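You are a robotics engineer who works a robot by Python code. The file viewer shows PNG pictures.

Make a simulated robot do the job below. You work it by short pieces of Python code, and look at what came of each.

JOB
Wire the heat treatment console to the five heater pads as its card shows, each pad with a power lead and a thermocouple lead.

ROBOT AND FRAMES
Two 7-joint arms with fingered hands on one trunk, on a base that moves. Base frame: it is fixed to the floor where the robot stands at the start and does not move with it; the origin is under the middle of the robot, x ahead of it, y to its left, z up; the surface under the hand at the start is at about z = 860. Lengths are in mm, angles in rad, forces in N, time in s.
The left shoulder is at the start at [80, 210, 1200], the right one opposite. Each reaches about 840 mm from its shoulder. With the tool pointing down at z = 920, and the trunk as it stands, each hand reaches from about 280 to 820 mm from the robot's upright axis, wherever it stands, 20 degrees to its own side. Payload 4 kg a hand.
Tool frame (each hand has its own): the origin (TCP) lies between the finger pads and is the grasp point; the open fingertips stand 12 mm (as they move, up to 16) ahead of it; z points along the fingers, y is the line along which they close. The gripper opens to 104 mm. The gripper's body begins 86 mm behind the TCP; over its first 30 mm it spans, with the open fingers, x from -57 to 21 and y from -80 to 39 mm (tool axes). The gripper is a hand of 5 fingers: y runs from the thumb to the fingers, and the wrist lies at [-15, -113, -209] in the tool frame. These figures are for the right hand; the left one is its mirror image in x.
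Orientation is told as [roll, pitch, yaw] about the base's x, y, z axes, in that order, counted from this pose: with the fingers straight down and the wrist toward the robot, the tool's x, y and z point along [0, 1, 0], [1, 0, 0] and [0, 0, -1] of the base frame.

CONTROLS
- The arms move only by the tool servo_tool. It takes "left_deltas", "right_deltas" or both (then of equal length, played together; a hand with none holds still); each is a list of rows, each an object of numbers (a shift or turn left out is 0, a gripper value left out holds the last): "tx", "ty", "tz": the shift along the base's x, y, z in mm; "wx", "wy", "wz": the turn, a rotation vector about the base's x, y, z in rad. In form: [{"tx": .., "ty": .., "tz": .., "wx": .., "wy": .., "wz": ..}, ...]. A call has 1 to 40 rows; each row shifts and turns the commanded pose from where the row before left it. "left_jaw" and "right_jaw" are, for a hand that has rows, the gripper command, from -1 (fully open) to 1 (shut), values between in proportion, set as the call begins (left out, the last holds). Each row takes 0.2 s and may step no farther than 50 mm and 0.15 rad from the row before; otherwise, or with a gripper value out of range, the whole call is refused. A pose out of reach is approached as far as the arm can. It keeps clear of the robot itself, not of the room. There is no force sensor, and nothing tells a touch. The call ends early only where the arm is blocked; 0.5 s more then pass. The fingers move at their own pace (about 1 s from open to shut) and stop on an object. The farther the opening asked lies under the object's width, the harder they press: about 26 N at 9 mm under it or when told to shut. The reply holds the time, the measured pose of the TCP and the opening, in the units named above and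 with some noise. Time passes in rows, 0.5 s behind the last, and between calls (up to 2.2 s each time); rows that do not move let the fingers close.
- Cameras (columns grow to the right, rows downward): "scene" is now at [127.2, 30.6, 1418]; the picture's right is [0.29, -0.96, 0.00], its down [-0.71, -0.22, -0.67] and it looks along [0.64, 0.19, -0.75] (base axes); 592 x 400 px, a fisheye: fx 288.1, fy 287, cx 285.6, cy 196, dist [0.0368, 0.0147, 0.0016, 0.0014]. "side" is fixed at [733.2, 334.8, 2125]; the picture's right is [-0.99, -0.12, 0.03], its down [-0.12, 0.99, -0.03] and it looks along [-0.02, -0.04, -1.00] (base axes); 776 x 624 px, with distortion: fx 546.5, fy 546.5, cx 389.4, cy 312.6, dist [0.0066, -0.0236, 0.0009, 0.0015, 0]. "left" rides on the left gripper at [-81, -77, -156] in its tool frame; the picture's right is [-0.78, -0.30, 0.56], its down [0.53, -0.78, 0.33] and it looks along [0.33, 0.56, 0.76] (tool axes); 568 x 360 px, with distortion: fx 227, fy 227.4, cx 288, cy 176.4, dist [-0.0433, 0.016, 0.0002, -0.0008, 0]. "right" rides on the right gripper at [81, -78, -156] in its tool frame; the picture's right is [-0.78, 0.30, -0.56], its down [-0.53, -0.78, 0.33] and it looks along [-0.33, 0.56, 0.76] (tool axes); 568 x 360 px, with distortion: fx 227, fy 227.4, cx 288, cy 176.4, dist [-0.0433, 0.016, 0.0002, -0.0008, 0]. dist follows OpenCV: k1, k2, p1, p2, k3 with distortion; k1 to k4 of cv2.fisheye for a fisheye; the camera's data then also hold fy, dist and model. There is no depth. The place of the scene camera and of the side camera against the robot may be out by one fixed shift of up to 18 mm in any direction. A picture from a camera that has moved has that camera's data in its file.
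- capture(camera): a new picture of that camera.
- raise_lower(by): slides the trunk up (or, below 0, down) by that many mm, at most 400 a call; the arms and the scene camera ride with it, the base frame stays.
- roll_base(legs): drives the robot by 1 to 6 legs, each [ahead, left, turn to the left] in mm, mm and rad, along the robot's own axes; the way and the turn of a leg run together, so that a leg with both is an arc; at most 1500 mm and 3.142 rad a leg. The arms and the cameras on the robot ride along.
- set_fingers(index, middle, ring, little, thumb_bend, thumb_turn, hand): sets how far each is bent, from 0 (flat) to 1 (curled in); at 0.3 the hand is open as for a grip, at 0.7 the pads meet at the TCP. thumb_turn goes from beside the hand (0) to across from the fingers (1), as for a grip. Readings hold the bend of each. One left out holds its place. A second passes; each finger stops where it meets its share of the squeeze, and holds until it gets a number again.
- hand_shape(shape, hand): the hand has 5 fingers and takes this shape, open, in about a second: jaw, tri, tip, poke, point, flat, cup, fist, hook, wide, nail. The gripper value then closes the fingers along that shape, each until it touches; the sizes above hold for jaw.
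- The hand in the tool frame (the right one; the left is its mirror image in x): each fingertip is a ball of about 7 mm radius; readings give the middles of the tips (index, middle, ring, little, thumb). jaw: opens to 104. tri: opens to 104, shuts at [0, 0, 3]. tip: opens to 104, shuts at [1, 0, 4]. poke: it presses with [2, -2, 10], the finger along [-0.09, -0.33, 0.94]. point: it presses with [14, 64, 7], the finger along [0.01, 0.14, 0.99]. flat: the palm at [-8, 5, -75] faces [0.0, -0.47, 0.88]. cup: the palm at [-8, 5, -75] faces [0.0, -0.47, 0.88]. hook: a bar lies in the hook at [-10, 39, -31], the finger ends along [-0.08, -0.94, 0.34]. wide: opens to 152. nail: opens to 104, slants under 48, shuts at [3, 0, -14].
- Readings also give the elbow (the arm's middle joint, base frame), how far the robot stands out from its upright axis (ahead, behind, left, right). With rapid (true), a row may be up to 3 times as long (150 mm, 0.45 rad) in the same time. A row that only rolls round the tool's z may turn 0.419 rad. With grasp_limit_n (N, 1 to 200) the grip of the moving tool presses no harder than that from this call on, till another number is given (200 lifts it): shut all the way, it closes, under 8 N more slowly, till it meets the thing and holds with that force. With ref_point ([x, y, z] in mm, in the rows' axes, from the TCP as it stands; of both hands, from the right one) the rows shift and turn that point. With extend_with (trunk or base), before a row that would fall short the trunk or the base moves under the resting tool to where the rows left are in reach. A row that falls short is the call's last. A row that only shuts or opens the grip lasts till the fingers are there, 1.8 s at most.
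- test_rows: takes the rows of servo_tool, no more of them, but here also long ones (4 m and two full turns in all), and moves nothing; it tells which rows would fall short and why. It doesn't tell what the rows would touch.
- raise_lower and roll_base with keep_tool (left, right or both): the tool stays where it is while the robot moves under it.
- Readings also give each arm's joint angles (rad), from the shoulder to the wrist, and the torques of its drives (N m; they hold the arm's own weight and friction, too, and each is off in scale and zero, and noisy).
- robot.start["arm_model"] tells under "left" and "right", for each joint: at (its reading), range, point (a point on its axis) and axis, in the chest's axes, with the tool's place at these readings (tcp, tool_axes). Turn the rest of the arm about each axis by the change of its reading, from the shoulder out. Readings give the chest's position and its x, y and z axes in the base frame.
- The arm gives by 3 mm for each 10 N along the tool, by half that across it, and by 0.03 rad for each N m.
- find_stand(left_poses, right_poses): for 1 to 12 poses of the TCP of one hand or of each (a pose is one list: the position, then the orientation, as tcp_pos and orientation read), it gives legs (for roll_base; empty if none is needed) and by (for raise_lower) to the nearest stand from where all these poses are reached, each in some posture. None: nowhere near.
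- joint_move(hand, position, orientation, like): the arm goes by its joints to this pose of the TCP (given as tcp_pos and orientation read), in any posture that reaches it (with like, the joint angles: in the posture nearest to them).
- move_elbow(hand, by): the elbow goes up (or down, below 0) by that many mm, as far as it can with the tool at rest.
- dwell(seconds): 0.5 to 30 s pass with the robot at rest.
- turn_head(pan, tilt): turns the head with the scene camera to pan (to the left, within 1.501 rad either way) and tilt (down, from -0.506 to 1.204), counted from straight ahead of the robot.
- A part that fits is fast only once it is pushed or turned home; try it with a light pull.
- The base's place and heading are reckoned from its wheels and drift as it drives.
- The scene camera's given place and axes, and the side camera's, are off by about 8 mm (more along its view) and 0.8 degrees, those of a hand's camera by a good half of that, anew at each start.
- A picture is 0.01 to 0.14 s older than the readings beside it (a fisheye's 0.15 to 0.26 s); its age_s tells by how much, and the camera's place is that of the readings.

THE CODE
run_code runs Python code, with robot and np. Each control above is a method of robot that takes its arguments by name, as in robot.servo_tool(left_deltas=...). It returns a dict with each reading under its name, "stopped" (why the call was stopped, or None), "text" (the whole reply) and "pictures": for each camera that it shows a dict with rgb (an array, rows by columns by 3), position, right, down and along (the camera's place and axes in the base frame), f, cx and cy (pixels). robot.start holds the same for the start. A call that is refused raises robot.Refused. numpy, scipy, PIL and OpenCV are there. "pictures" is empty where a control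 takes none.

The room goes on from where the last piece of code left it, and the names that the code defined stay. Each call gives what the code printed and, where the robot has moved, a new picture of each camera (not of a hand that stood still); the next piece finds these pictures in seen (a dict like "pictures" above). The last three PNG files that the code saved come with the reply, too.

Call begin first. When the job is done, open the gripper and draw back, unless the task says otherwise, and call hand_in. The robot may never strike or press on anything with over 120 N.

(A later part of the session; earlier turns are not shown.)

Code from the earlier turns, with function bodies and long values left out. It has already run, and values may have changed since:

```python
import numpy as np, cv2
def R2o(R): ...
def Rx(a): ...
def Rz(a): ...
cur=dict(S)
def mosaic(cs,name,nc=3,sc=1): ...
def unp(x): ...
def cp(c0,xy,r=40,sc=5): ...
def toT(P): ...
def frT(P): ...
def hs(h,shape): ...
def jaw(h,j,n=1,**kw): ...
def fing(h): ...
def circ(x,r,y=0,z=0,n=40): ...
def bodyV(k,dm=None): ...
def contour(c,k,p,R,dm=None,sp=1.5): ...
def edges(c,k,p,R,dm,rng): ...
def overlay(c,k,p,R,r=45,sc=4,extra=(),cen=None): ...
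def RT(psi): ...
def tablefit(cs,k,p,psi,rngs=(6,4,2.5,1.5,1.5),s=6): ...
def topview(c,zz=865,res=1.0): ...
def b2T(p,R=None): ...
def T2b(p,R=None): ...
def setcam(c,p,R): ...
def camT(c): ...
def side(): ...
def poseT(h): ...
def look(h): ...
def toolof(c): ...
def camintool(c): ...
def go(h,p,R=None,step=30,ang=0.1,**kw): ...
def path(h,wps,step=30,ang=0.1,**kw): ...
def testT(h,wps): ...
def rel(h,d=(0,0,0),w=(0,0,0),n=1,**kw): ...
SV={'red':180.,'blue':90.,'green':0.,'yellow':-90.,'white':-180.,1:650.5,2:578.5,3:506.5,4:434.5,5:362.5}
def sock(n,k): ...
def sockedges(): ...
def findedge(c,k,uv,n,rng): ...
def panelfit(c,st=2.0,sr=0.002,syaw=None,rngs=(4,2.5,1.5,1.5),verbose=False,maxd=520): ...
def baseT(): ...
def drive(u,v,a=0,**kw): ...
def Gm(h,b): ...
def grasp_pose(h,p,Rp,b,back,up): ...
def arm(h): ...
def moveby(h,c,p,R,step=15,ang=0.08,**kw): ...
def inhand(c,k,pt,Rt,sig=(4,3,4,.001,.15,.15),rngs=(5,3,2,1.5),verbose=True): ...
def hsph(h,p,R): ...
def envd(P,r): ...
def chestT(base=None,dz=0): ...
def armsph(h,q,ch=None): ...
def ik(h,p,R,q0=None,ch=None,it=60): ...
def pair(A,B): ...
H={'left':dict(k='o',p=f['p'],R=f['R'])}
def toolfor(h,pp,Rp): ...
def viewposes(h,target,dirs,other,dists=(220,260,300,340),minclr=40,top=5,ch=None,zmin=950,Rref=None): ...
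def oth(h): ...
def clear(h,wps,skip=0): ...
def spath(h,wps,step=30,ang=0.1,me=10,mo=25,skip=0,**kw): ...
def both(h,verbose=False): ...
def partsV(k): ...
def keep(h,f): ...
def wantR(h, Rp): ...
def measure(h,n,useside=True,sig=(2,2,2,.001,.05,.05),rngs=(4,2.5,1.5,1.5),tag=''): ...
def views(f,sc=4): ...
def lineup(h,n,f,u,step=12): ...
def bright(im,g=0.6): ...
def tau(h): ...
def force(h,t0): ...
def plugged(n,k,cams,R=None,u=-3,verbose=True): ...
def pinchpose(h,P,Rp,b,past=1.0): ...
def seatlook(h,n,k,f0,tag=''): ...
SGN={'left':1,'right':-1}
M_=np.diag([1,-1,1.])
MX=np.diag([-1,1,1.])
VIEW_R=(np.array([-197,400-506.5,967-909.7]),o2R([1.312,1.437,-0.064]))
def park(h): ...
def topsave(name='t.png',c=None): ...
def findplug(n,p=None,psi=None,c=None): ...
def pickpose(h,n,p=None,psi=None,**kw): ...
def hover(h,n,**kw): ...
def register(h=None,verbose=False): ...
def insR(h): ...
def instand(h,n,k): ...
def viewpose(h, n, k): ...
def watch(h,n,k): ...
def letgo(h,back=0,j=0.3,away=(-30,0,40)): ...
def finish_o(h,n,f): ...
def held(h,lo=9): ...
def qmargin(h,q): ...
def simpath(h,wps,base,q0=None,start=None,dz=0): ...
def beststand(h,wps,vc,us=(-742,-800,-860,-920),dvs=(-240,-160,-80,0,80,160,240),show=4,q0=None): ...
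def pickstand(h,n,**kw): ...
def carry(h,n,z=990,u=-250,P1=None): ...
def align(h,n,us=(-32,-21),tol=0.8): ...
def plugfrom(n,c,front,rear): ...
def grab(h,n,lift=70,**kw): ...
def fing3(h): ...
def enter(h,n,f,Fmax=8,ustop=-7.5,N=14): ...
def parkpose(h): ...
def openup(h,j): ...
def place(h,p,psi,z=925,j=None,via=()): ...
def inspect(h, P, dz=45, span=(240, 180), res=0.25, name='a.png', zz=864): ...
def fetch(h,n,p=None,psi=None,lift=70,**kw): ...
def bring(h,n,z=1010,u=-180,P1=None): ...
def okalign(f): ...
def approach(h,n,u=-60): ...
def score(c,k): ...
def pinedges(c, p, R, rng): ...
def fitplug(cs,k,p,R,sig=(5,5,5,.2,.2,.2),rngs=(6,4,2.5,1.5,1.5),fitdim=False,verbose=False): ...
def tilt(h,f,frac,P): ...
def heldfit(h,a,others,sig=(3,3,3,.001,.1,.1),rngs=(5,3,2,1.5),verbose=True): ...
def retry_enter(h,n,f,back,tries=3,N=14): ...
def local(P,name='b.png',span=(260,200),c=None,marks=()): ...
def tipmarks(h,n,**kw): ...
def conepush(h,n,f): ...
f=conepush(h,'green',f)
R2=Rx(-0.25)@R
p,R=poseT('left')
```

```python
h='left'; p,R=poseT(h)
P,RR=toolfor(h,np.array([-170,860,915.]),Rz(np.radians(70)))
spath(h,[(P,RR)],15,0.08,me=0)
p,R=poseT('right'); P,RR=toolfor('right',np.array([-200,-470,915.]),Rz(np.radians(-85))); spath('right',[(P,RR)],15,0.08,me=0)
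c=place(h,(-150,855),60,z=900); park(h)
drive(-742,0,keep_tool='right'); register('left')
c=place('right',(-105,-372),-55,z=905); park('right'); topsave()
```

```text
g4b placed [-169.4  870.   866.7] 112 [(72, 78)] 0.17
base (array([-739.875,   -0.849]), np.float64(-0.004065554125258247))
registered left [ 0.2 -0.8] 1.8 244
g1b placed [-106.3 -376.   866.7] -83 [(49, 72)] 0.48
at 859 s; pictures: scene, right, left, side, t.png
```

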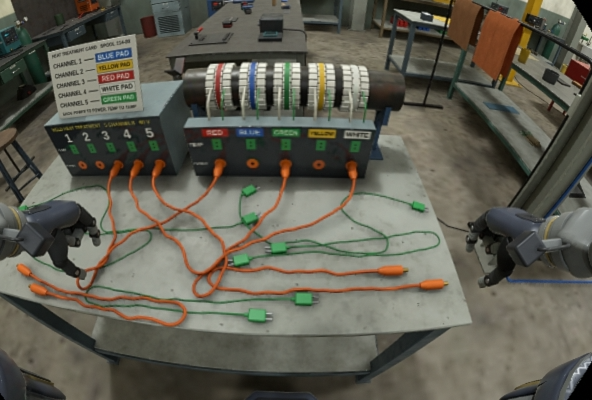

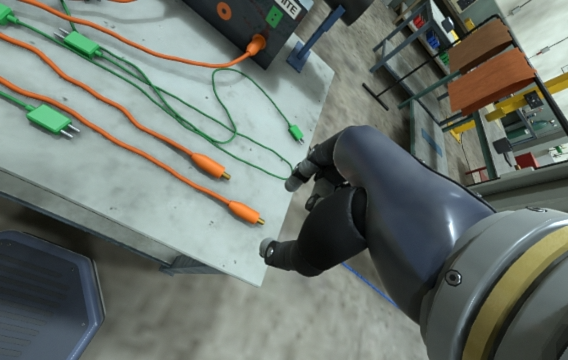

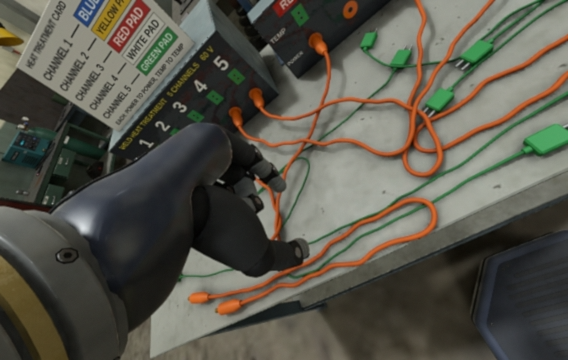

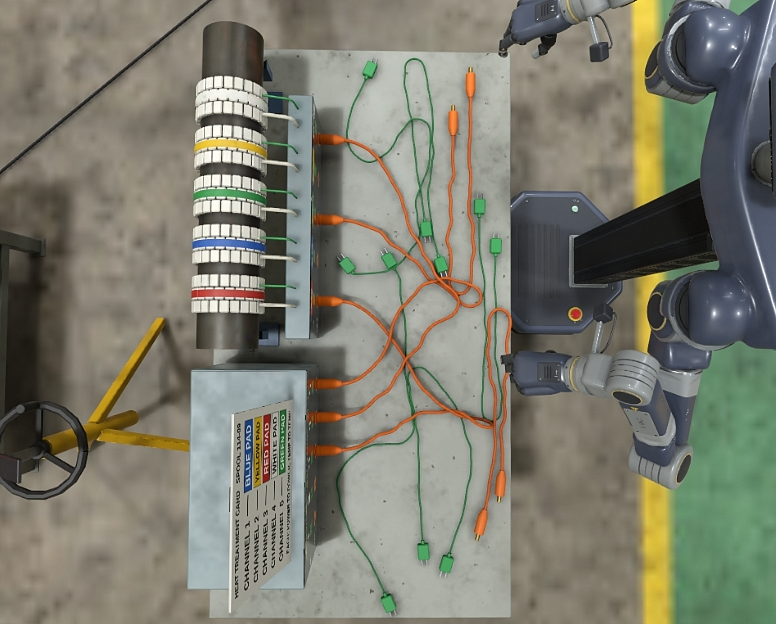

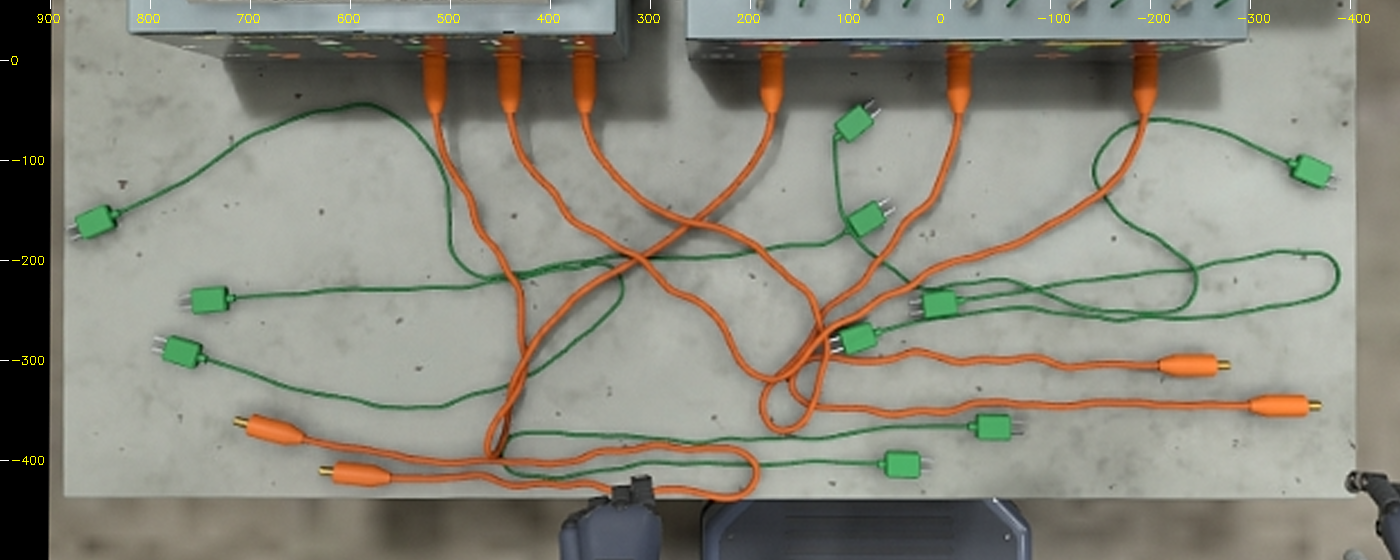

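```python
h='right'; G=Gm(h,np.radians(45)); Ri=Rx(-np.pi/2)@G.T; Pi=sock(5,'g')+[-42,0,0]; base=(-742,662.5)
m,qi,me=simpath(h,[(Pi+[-200,0,30],G.T),(Pi+[-180,0,30],Ri),(Pi,Ri)],base); ch=chestT(base); O=armsph(h,qi,ch)
Pi2=Pi+[-110,0,20]; O2=armsph(h,ik(h,Pi2,Ri,qi,ch),ch); O=(np.vstack([O[0],O2[0]]),np.r_[O[1],O2[1]])
Rv=M_@VIEW_R[1]@MX
VP=viewposes('left',sock(5,'g')+[-20,0,0],[(-0.2,0.95,0.15),(-0.25,0.95,0.0),(-0.18,0.9,0.35),(-0.15,0.8,0.55)],O,dists=(240,280,320,360),minclr=25,top=8,ch=ch,zmin=925,Rref=Rv)
for o in VP: print(round(o[0]),(o[1]-sock(5,'g')).round(),R2o(o[2]),round(o[3]),o[4],o[5],o[6])
```

```text
177 [-163.  156.  -29.] [-2.039  1.198 -0.619] 27 320 [-0.204  0.967  0.153] [ 0.066  0.915 -0.833  0.796  1.718 -1.07   1.405]
179 [-140.  153.  -42.] [-1.519  1.466  0.164] 25 320 [-0.204  0.967  0.153] [ 0.059  0.933 -0.872  0.921  1.393 -1.006  2.027]
182 [-188.  160.   -4.] [-2.369  1.136 -1.063] 26 320 [-0.204  0.967  0.153] [ 0.059  0.938 -0.824  0.72   1.909 -1.23   1.278]
186 [-171.  163.  -33.] [-2.03   1.477 -0.541] 32 320 [-0.204  0.967  0.153] [ 0.095  0.954 -0.888  0.884  1.577 -1.163  1.814]
191 [-151.  149.  -33.] [-1.325  0.961 -0.276] 30 280 [-0.183  0.916  0.356] [-0.087  1.147 -0.856  0.48   1.671 -1.196  0.978]
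195 [-171.  195.  -23.] [-2.039  1.198 -0.619] 33 360 [-0.204  0.967  0.153] [ 0.197  0.876 -0.871  0.914  1.705 -1.126  1.433]
197 [-148.  192.  -36.] [-1.519  1.466  0.164] 31 360 [-0.204  0.967  0.153] [ 0.188  0.892 -0.901  1.043  1.389 -1.068  2.034]
199 [-156.  191.  -29.] [0.965 1.286 2.791] 41 360 [-0.204  0.967  0.153] [ 0.136  0.99  -0.895  1.025  1.362 -1.26   2.496]
at 859 s; pictures: none, as the robot has not moved
```

```python
o=VP[2]; VIEW_G=(M_@(o[1]-sock(5,'g')),M_@o[2]@MX)
def bring(h,n,z=1010,u=-180,P1=None):
    k=H[h]['k']; carry(h,n,z,u,P1)
    if k=='o': watch(oth(h),n,k); approach(h,n)
    else: approach(h,n); watch(oth(h),n,k)
    return align(h,n,us=(-32,-21) if k=='o' else (-30,-19.5),tol=0.8 if k=='o' else 0.6)
fetch('right','g1a',(-52,84),-50,lift=70); local((-140,70),span=(460,240))
```

```text
g1a at [-53.2  83.3 866.7] psi -51 [(31, 33)] 0.13
  stand -742 345 margin 0.56 [ 0.65  1.35 -1.93  1.29  0.34 -0.7   0.46]
  stand -800 345 margin 0.59 [ 0.5   1.34 -1.89  0.99  0.49 -0.57  0.32]
base (array([-744.555,  346.413]), np.float64(-0.00030635565352238325))
registered right [ 0.9 -0.8] 3.3 274
right q [0.707, 1.384, -1.819, 1.386, 0.435, -0.782, 0.318] elbow [-446.  -72. 1153.] wrist [-245.  136. 1072.] tcp [-67.  101.1 912.2]
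  own view [-54.8  83.2 866.7] -50.3 [(69, 74)] 0.10
  own view [-52.3  82.7 866.7] -52.4 [(67, 73)] 0.25
  tcp off [-2.4  1.1  1.9] in hand [-13.5   0.6  20.2]
   tip 15.6 [0.2, 16.1, 4.7]  [-0.8, -20.2, 3.4]
   tip 16.7 [1.4, 15.1, 4.9]  [0.3, -20.3, 2.3]
at 871 s; pictures: scene, right, left, side, a.png, b.png
```

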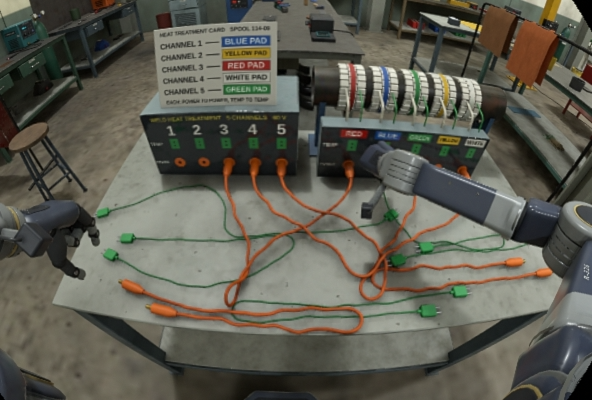

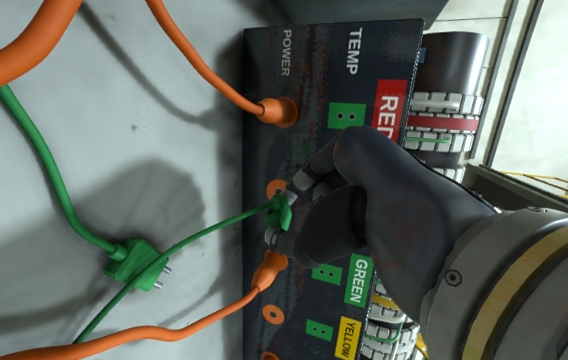

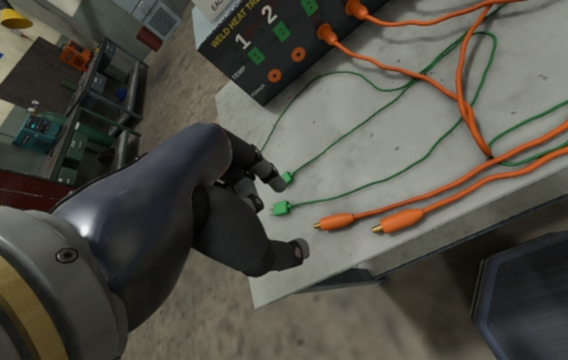

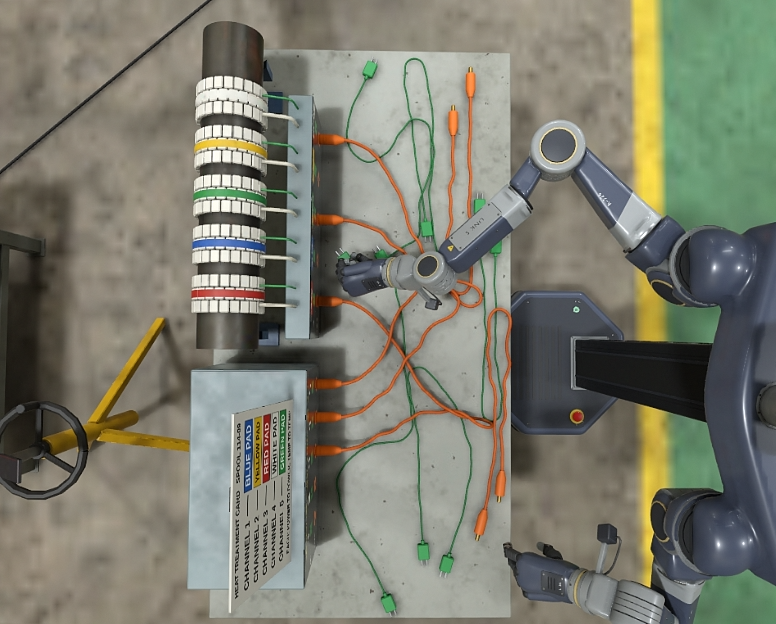

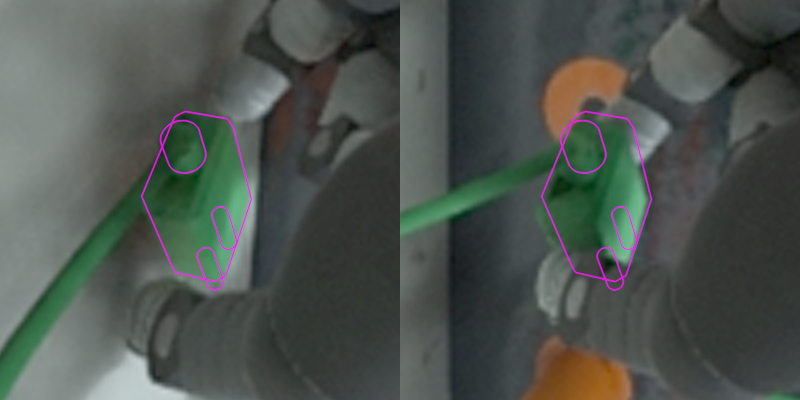

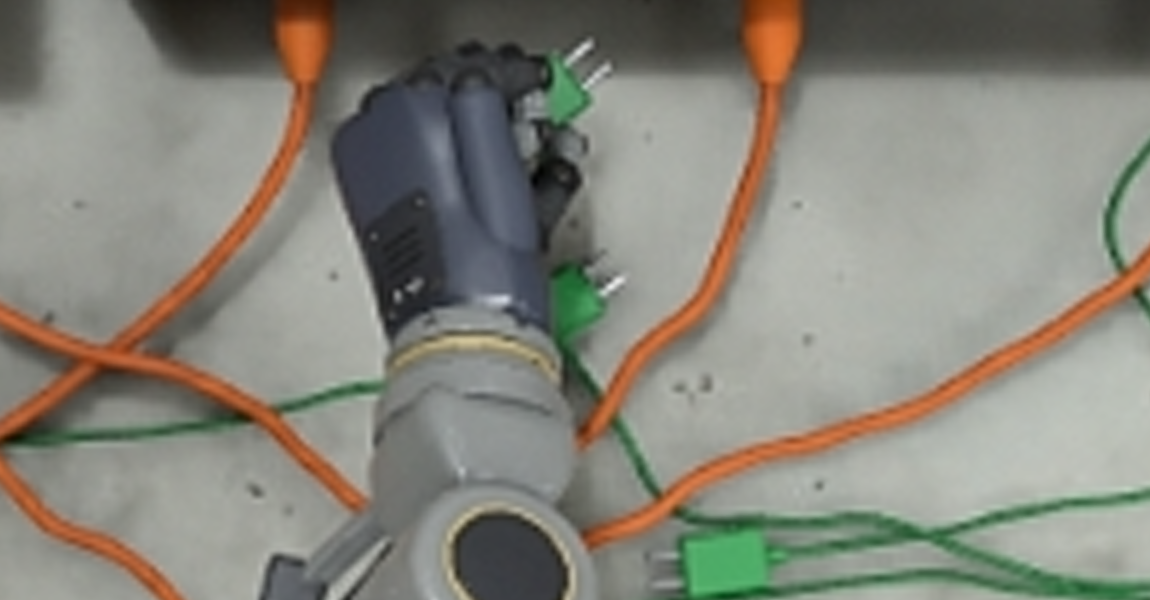

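```python
h='right'; rel(h,[-30,20,40],n=4,grasp_limit_n=18)
Rp=Rz(np.radians(35))@insR(h); P,R=toolfor(h,np.array([-110,200,1000.]),Rp)
spath(h,[(P,R)],15,0.09); held(h); fing3(h)
drive(-742,600); held(h); fing3(h); register('left')
P,R=toolfor(h,np.array([-110,450,1000.]),Rp); print(poseT(h)[0],P)
drive(-742,662,keep_tool=h); register('left')
approach(h,5); held(h); fing3(h); watch('left',5,'g')
f=measure(h,5,sig=(3,3,3,.12,.15,.15),rngs=(7,5,3,2.5,1.5,1.5)); mosaic([bright(i) for i in views(f)],'a.png',3)
```

```text
tip 16.1 [-0.2, 14.4, 5.2]  [-0.1, -19.9, 3.9]
base (array([-737.457,  606.186]), np.float64(0.007039498802872343))
   tip 15.1 [-0.2, 14.4, 5.2]  [-0.4, -20.3, 3.3]
panelfit: nothing
registered right [ 0.6 -2.5] -2.4 252
[-126.74  449.24 1003.  ] [-132.184  440.211 1001.359]
base (array([-740.411,  646.258]), np.float64(-0.0003414281209162956))
panelfit: nothing
registered right [ 0.  -0.7] 1.9 256
panelfit: nothing
registered right [-0.9 -1.8] 2.2 333
right q [0.342, 1.681, -2.129, 1.265, 0.923, -1.309, -1.171] elbow [-386.  324. 1243.] wrist [-221.  524. 1095.] tcp [-84.4 367.8 977. ]
   tip 15.4 [0.7, 14.0, 4.9]  [-0.4, -20.3, 3.3]
Traceback (most recent call last):
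  File "code86", line 8, in <module>
    approach(h,5); held(h); fing3(h); watch('left',5,'g')
                                      ~~~~~^^^^^^^^^^^^^^
  File "code36", line 32, in watch
    spath(h,[(p+[-60,SGN[h]*70,60],R),(p,R)],35,0.12)
    ~~~~~^^^^^^^^^^^^^^^^^^^^^^^^^^^^^^^^^^^^^^^^^^^^
  File "code26", line 17, in spath
    if e<me or o<mo or not t.startswith('every'): raise RuntimeError('path %s: env %.0f other %.0f %s'%(h,e,o,t))
                                                  ^^^^^^^^^^^^^^^^^^^^^^^^^^^^^^^^^^^^^^^^^^^^^^^^^^^^^^^^^^^^^^^
RuntimeError: path left: env 42 other 21 every row is in reach
at 888 s; pictures: scene, right, left, side
```

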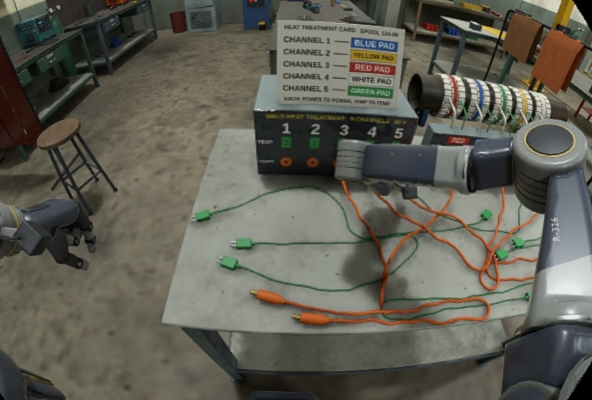

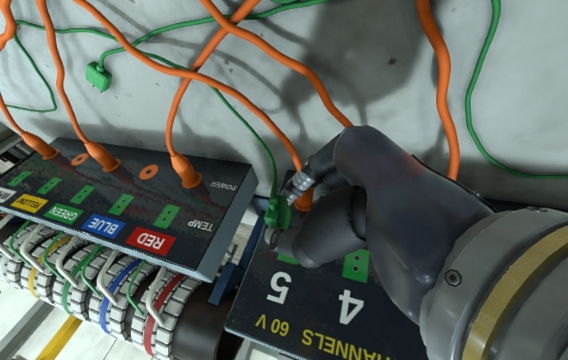

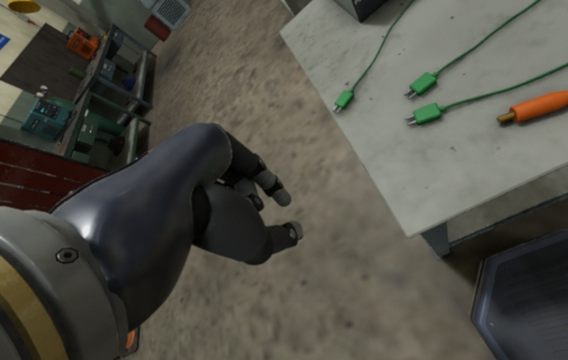

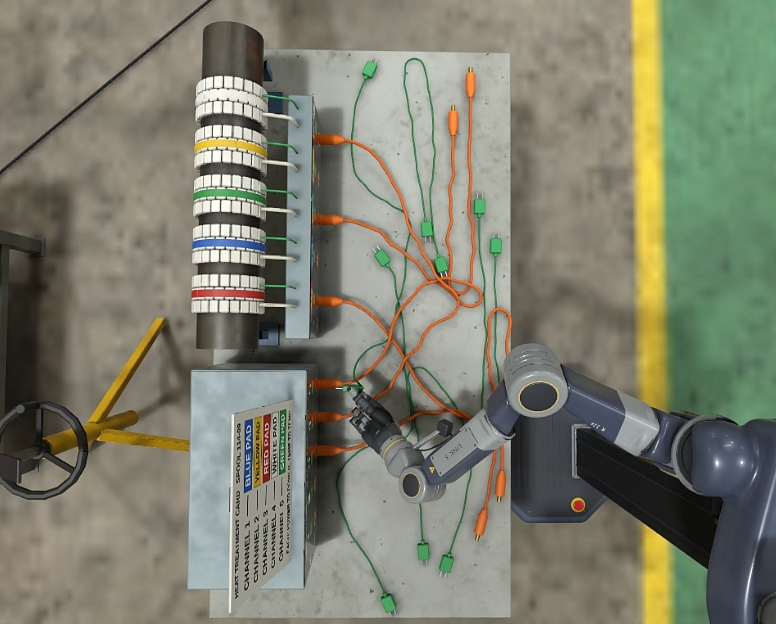

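```python
def watch(h,n,k):
    p,R=viewpose(h,n,k)
    if cur[h+'_shape']!='tip': hs(h,'tip')
    if cur[h+'_gripper_width']>30: jaw(h,0.7)
    spath(h,[(p+([-60,SGN[h]*70,60] if k=='o' else [-40,SGN[h]*140,30]),R),(p,R)],35,0.12,mo=20)
watch('left',5,'g')
f=measure(h,5,sig=(3,3,3,.12,.15,.15),rngs=(7,5,3,2.5,1.5,1.5)); mosaic([bright(i) for i in views(f)],'a.png',3)
```

```text
face [-62.5  -0.2   4.1] tip [-47.6  -0.3   3.7] ang [-0.6  1.5 -0.3] in hand [-12.   -2.6  18.8] [-0.701 -0.002  0.713] tcp [-84.4 367.1 976.9] [(53, 75), (50, 67), (25, 31)] 0.22 w 15.4
at 893 s; pictures: scene, left, side, a.png
```

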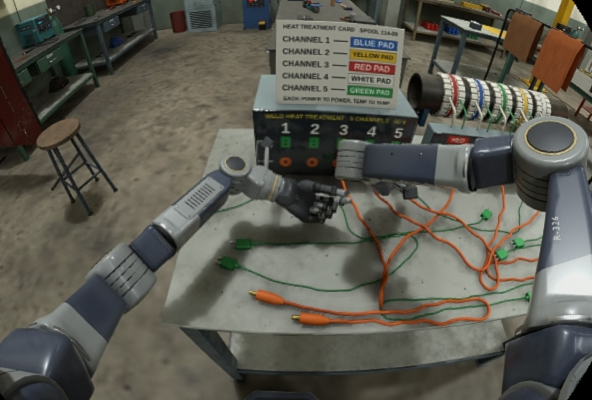

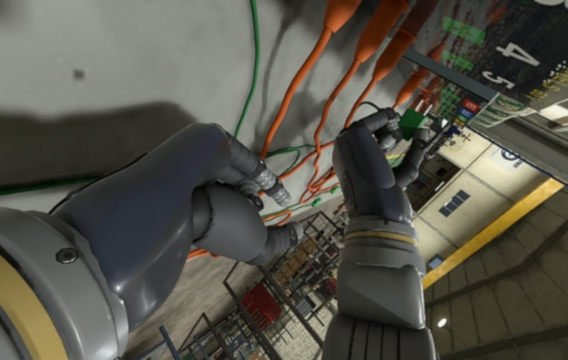

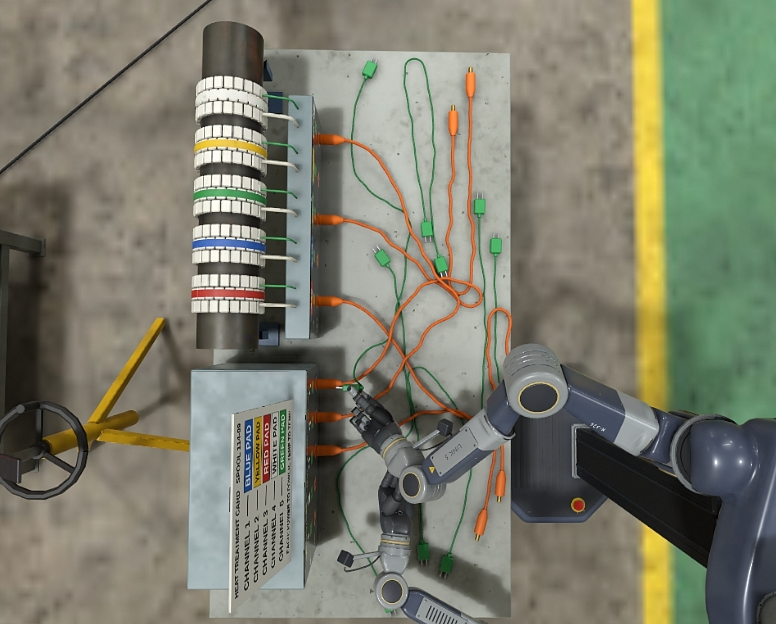

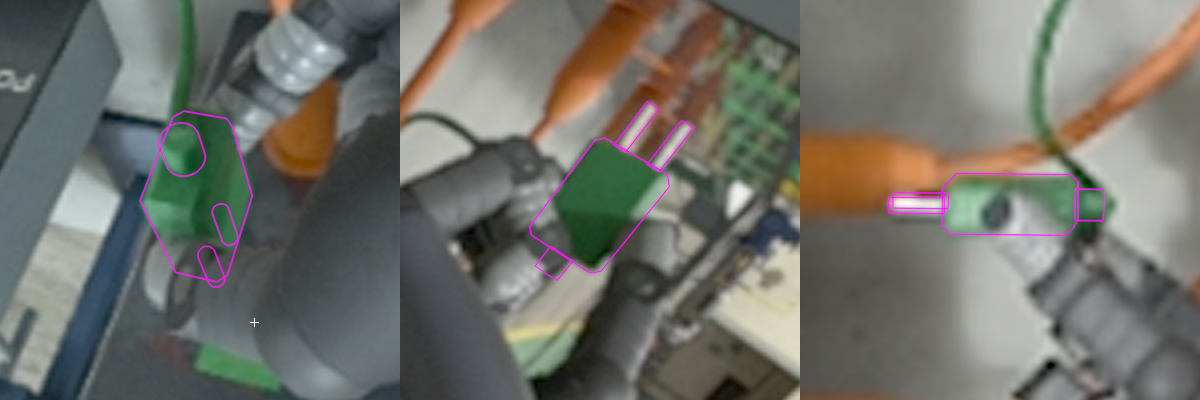

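```python
keep(h,f); f=align(h,5,us=(-30,-19.5),tol=0.6)
for c in f['cams'][:2]: print(c['pf'])
```

```text
face [-62.7  -0.1   4. ] tip [-47.8  -0.2   3.4] ang [-0.9  2.3 -0.4] in hand [-11.8  -2.5  18.6] [-0.7    0.011  0.714] tcp [-84.3 367.1 976.8] [(54, 75), (50, 67), (24, 31)] 0.22 w 15.4
 face [-30.3   1.2  -0. ] tip [-15.3   1.3  -0.1] ang [-0.9  0.3  0.5] in hand [-11.7  -1.8  18.4] [-0.707  0.014  0.707] tcp [-51.6 368.2 972.8] [(48, 75), (37, 73), (24, 31)] 0.20 w 15.4
 face [-19.2  -1.   -0.8] tip [-4.2 -1.1 -0.9] ang [-0.9  0.4 -0.6] in hand [-11.3  -1.9  17.9] [-0.701  0.023  0.713] tcp [-39.8 366.3 971.8] [(48, 75), (39, 75), (23, 31)] 0.26 w 15.4
 face [-18.7  -0.1   0. ] tip [-3.7 -0.2  0.2] ang [-0.3 -0.8 -0.5] in hand [-11.5  -2.5  18.2] [-0.701  0.002  0.713] tcp [-39.7 367.2 972.1] [(47, 75), (39, 75), (25, 31)] 0.26 w 15.4
{'shift': array([ 1.17 ,  0.482, -0.381,  0.001, -0.001, -0.002]), 'used': ['redo', 'redg', 'blueo', 'blueg', 'greeno', 'greeng', '2o', '4g'], 'med': np.float64(0.10532074600322071), 'n': 207}
{'shift': array([ 0.401,  2.185,  0.276,  0.002,  0.   , -0.001]), 'used': ['redg', '4g', '5g'], 'med': np.float64(0.127599535829597), 'n': 71}
at 896 s; pictures: scene, right, side, a.png
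```

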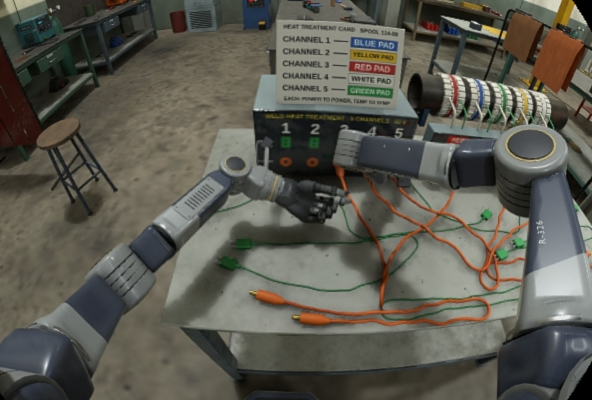

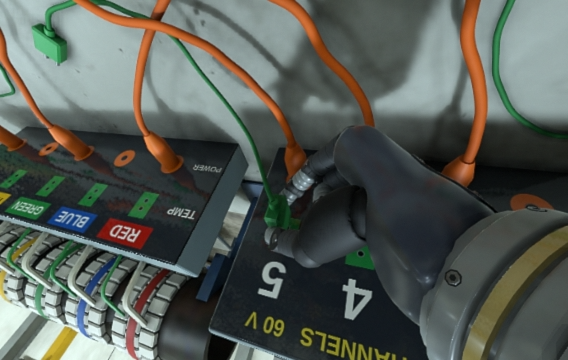

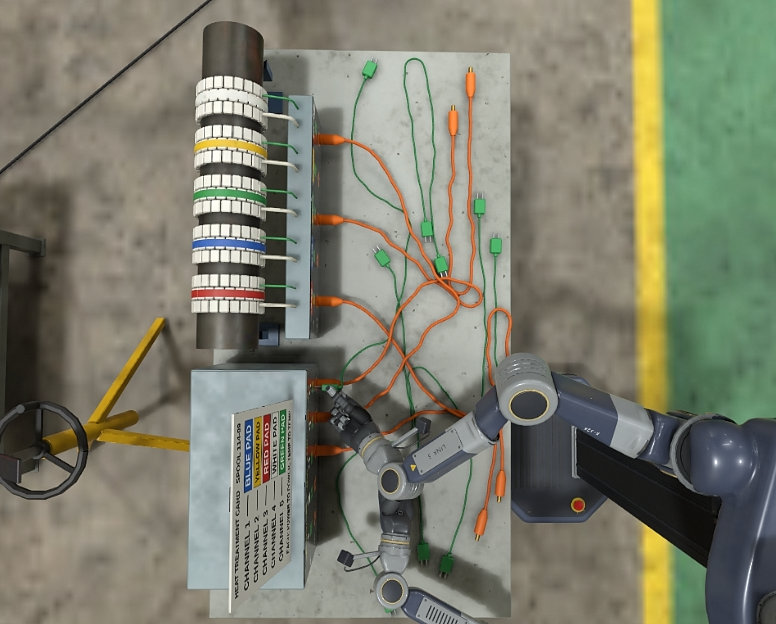

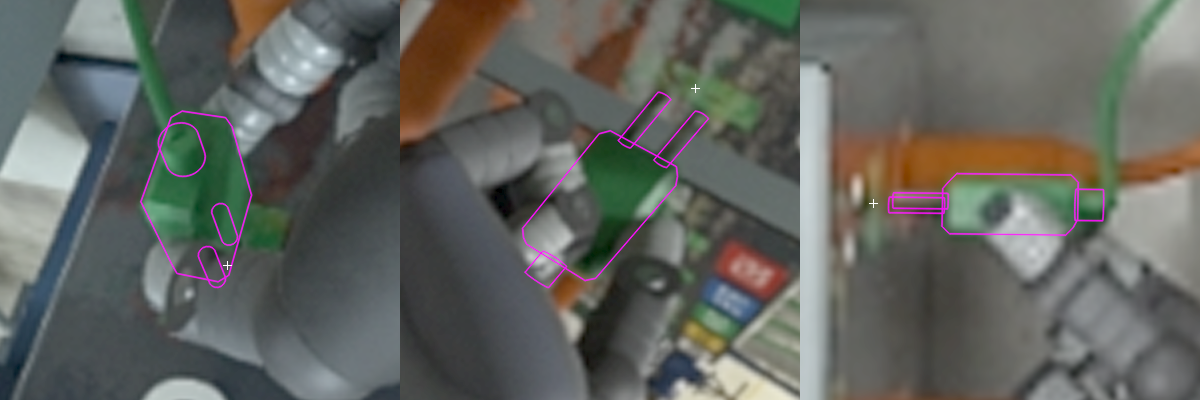

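```python
import inspect as _I
h='right'; n='5' if '5' in SV else 5
print(SV.keys())
f=measure(h,n); keep(h,f)
rel(h,[0.5,0,0]); t0=tau(h)
for st in (6,4,3):
    rel(h,[st,0,0],n=3); held(h,7); f=measure(h,n,sig=(3,1.5,1.5,.001,.04,.04)); keep(h,f); F=force(h,t0); print('  F',F.round(1))
    if F[0]>7: break
mosaic([bright(i) for i in views(f)],'a.png',3)
```

```text
dict_keys(['red', 'blue', 'green', 'yellow', 'white', 1, 2, 3, 4, 5])
 face [-18.7  -0.1   0.1] tip [-3.7 -0.3  0.4] ang [-0.1 -1.1 -0.6] in hand [-11.5  -2.6  18.3] [-0.7   -0.002  0.714] tcp [-39.7 367.3 972.1] [(47, 75), (41, 75), (25, 31)] 0.24 w 15.4
 face [-13.    0.2   0.3] tip [2.  0.1 0.5] ang [-0.3 -0.8 -0.5] in hand [-11.6  -2.6  17.9] [-0.702  0.002  0.712] tcp [-33.8 367.4 972.2] [(45, 75), (41, 76), (24, 31)] 0.28 w 15.5
  F [ 2.2 -0.8 -0.6]
 face [-10.9  -0.2  -0.7] tip [ 4.1 -0.4 -1.2] ang [ 0.2  1.9 -0.9] in hand [-10.7  -1.4  17.7] [-0.695  0.048  0.717] tcp [-31.  367.4 972.5] [(44, 74), (36, 76), (24, 31)] 0.24 w 14.3
  F [ 3.4 -0.3  0.6]
 face [-8.   0.1  0.2] tip [ 7.  -0.1  0. ] ang [-0.4  0.7 -0.8] in hand [-10.5  -2.2  17.4] [-0.698  0.028  0.716] tcp [-27.7 367.6 972.5] [(44, 75), (24, 77), (23, 31)] 0.23 w 13.7
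  F [ 4.3 -0.1  0. ]
at 899 s; pictures: scene, right, side, a.png
```

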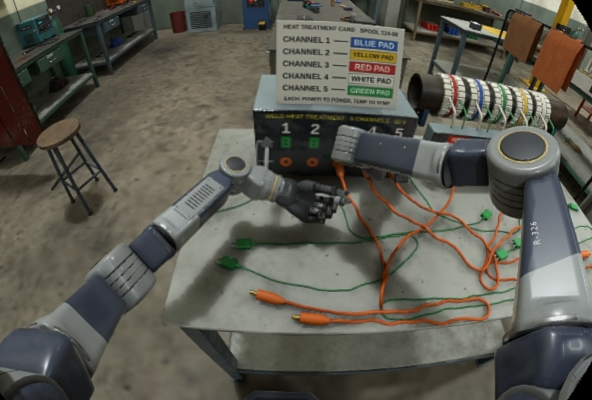

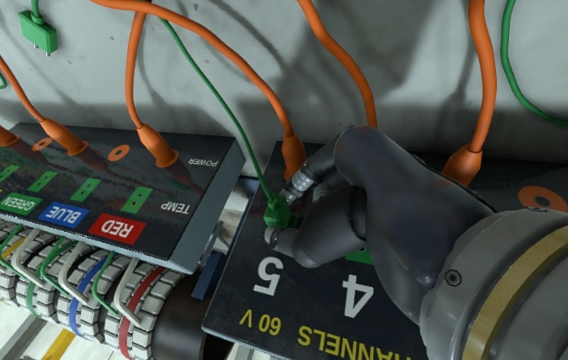

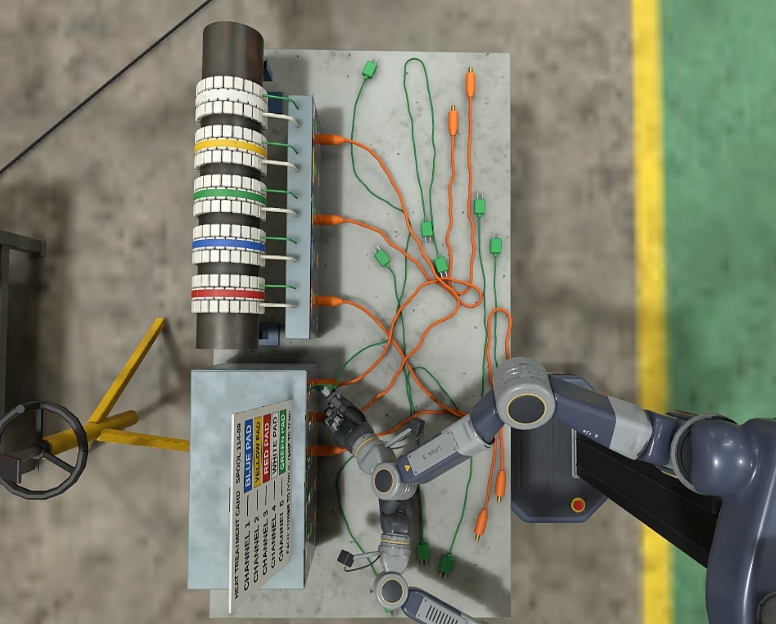

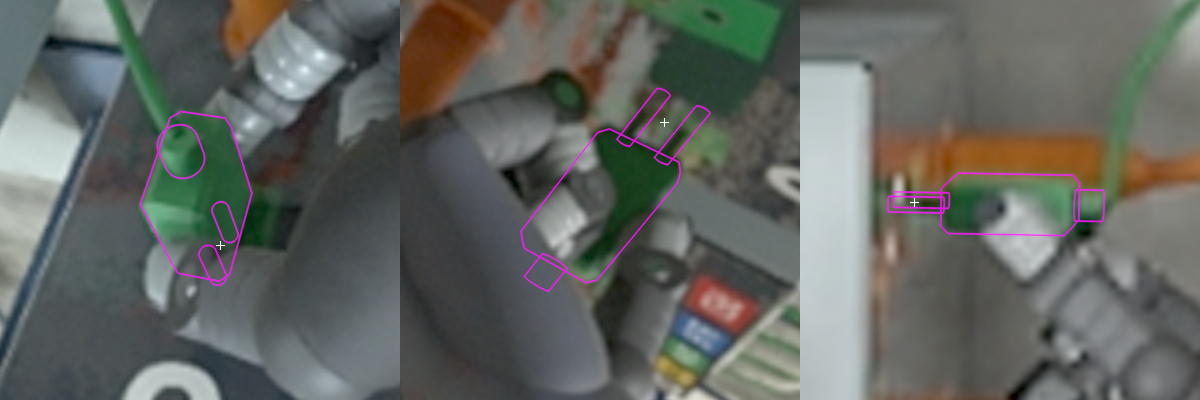

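```python
for st in (3,3,3,3):
    rel(h,[st,0,0],n=3); held(h,7); f=measure(h,n,sig=(3,1.0,1.0,.001,.03,.03)); keep(h,f); F=force(h,t0); print('  F',F.round(1))
    if F[0]>14 or f['e'][0]>-0.8: break
fing(h)
mosaic([bright(i) for i in views(f)],'a.png',3)
```

```text
face [-6.9  0.   0.3] tip [ 8.1 -0.3  0.1] ang [-0.3  0.6 -1.2] in hand [-10.   -2.4  17.1] [-0.695  0.024  0.718] tcp [-26.  367.7 972.5] [(49, 75), (15, 78), (20, 31)] 0.22 w 13.7
  F [ 6.3 -0.1  0.6]
 face [-7.   0.3 -0.1] tip [ 8.  -0.1 -0.5] ang [-0.8  1.5 -1.3] in hand [-8.7 -2.4 15.7] [-0.695  0.04   0.718] tcp [-24.2 367.9 972.1] [(50, 75), (13, 78), (22, 32)] 0.18 w 13.8
  F [11.1  0.1  0.2]
 face [-3.8  0.2 -0.1] tip [11.2 -0.2 -0.5] ang [-1.   1.8 -1.5] in hand [-8.5 -2.5 15.4] [-0.691  0.045  0.722] tcp [-20.7 367.8 972.1] [(49, 75), (8, 78), (22, 32)] 0.19 w 14.4
  F [11.9 -0.7 -1.1]
 face [-2.6 -0.2  0.1] tip [12.4 -0.7 -0.3] ang [-0.6  1.4 -1.6] in hand [-8.5 -2.6 15.6] [-0.692  0.037  0.721] tcp [-19.5 367.5 972.2] [(52, 76), (7, 79), (22, 32)] 0.20 w 14.5
  F [15.2 -0.1 -1.5]
tip 14.5 [0.64, 1.0, 1.0, 1.0, 0.61, 1.0] [[1.9, 14.1, 4.4], [-8.3, -2.7, -57.8], [-25.6, -4.2, -64.5], [-37.2, -4.8, -69.9], [1.1, -19.6, 2.4]]
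at 902 s; pictures: scene, right, side, a.png
```

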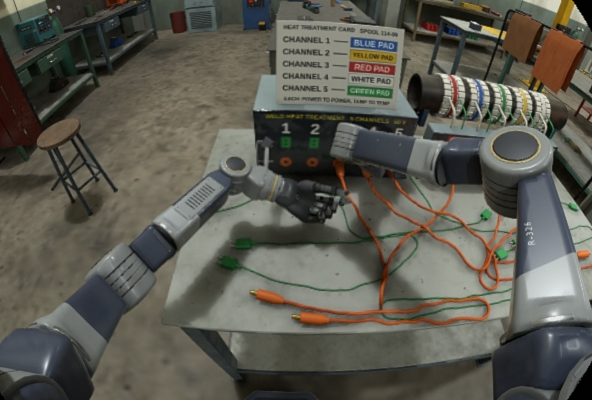

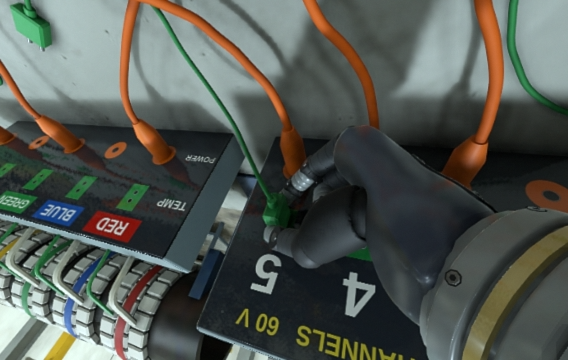

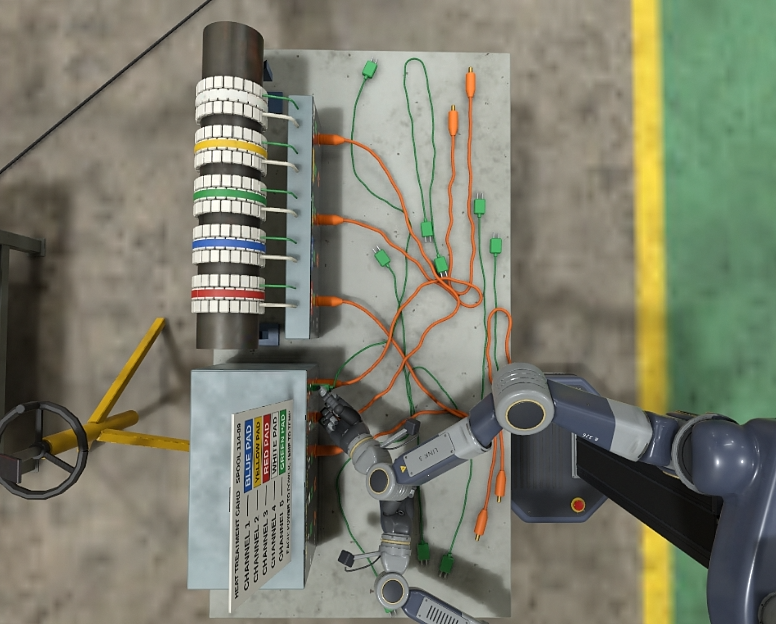

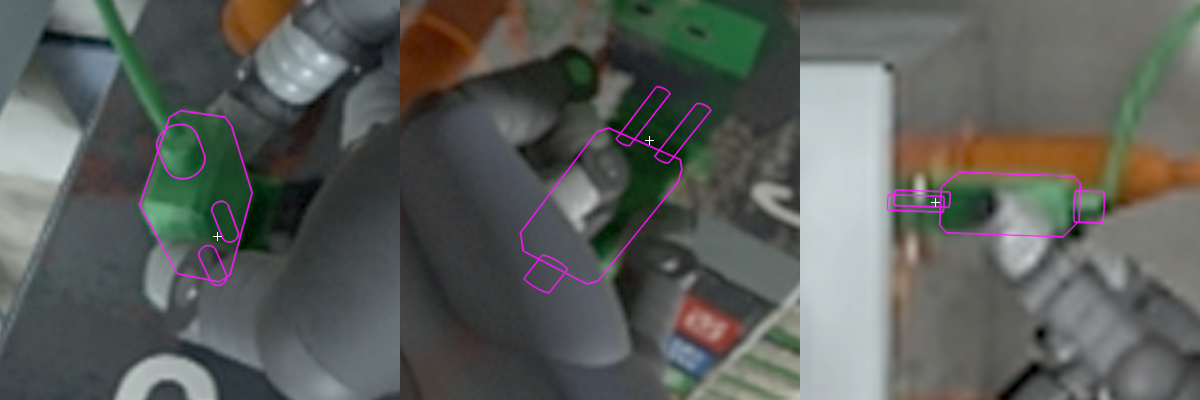

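```python
for st in (3,2):
    rel(h,[st,0,0],n=3); held(h,7); f=seatlook(h,n,'g',f); F=force(h,t0); print('  F',F.round(1))
    if F[0]>19: break
mosaic([bright(i) for i in views(f)],'a.png',3)
for i in range(5):
    rel(h,[-min(6,max(2,(F[0]+4)/2)),0,0],n=3); F=force(h,t0); f=seatlook(h,n,'g',f); print('  F',F.round(1))
    if F[0]<-2.5: break
mosaic([bright(i) for i in views(f)],'b.png',3)
```

```text
face [-2.4 -0.2  0.2] axis [-0.8 -1.9] tcp [-18.6 367.7 972.4] [(52, 76), (5, 79), (23, 32)] 0.20 w 14.5
  F [21.6 -0.1 -1.1]
 face [-3.  -0.1  0.7] axis [-1.1 -1.7] tcp [-19.6 367.4 972. ] [(52, 76), (9, 79), (23, 32)] 0.21 w 14.2
  F [8.6 1.5 2.2]
 face [-1.7 -0.4 -0.1] axis [-0.9 -3.3] tcp [-21.4 366.9 972.5] [(49, 74), (10, 79), (23, 32)] 0.28 w 13.8
  F [-2.4  1.   1.9]
 face [-1.6 -0.6 -0.2] axis [-0.9 -3.5] tcp [-21.8 366.8 972.6] [(50, 74), (12, 79), (23, 32)] 0.21 w 13.5
  F [-5.1  0.9  1.9]
at 906 s; pictures: scene, right, side, a.png, b.png
```

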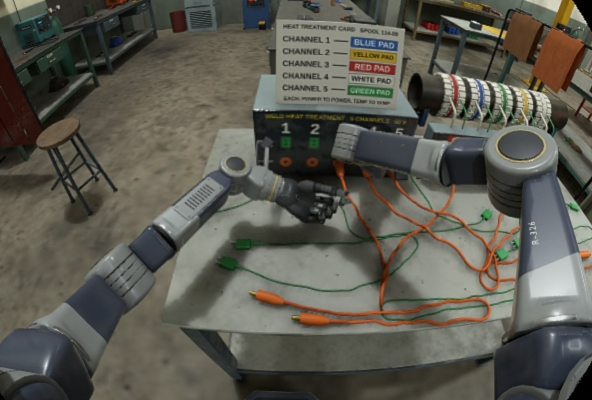

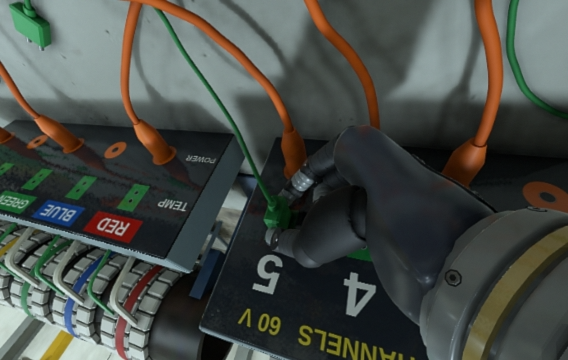

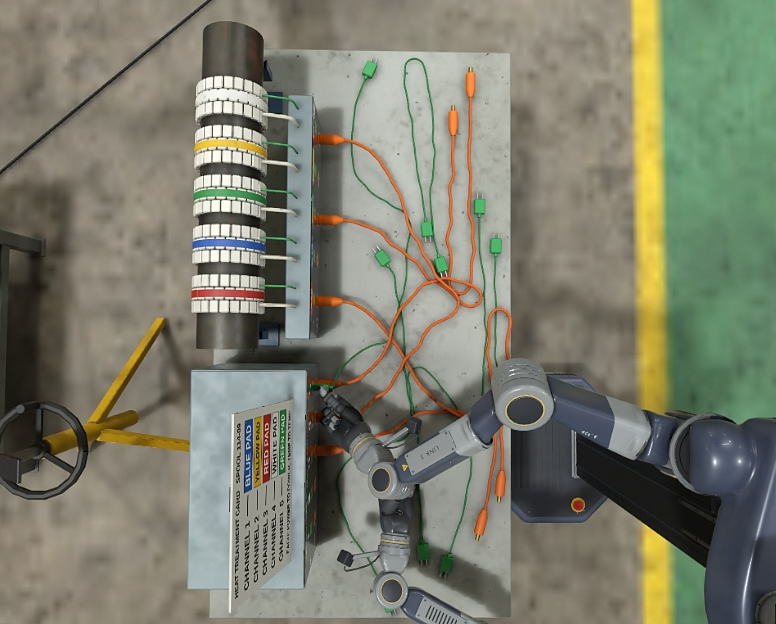

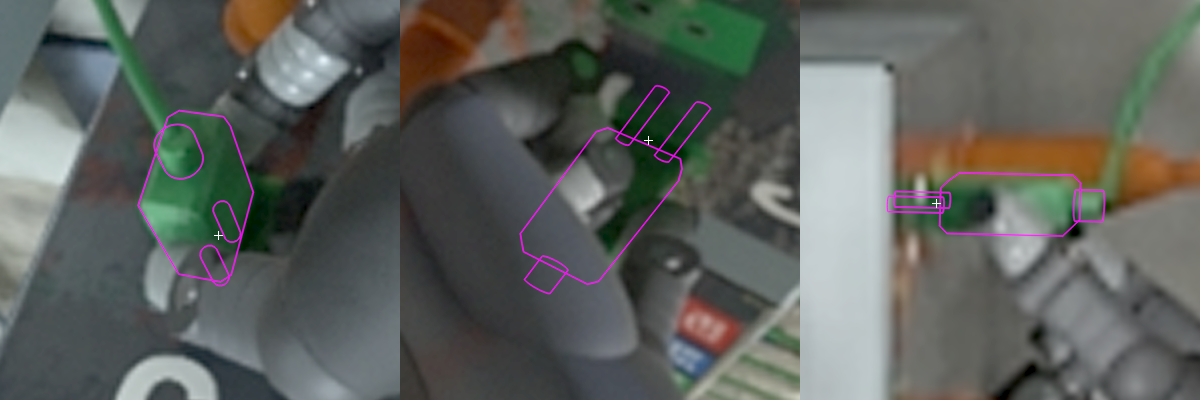

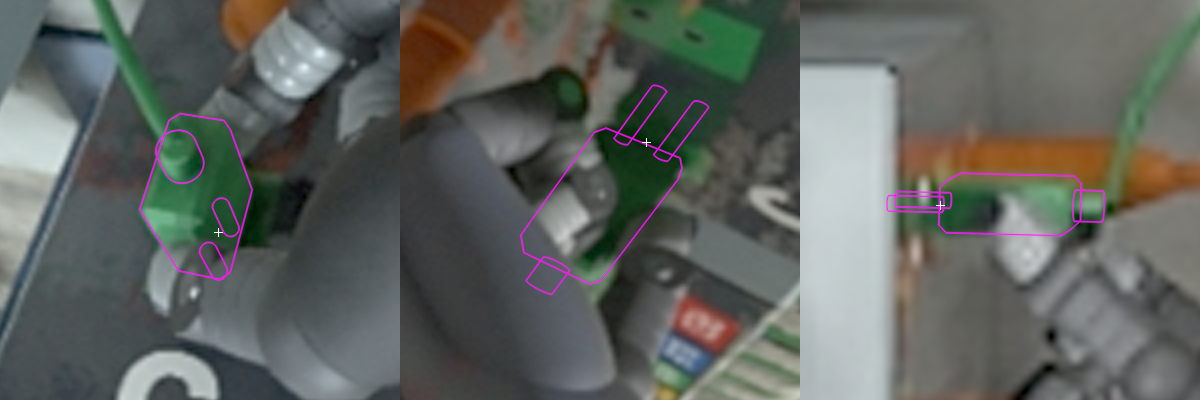

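```python
rel(h,[2,0,0]); openup(h,0.3); print(cur[h+'_gripper_width'])
p,R=poseT(h); d=-R[:,2]*55+[0,0,8]
rel(h,d,n=4)
f=seatlook(h,n,'g',f,'free'); mosaic([bright(i) for i in views(f)],'a.png',3)
```

```text
38.0
free face [-1.2 -0.1  0.7] axis [-0.9 -0.9] tcp [-61.4 406.6 981.5] [(34, 61), (45, 79), (25, 31)] 0.23 w 38.0
at 909 s; pictures: scene, right, side, a.png
```

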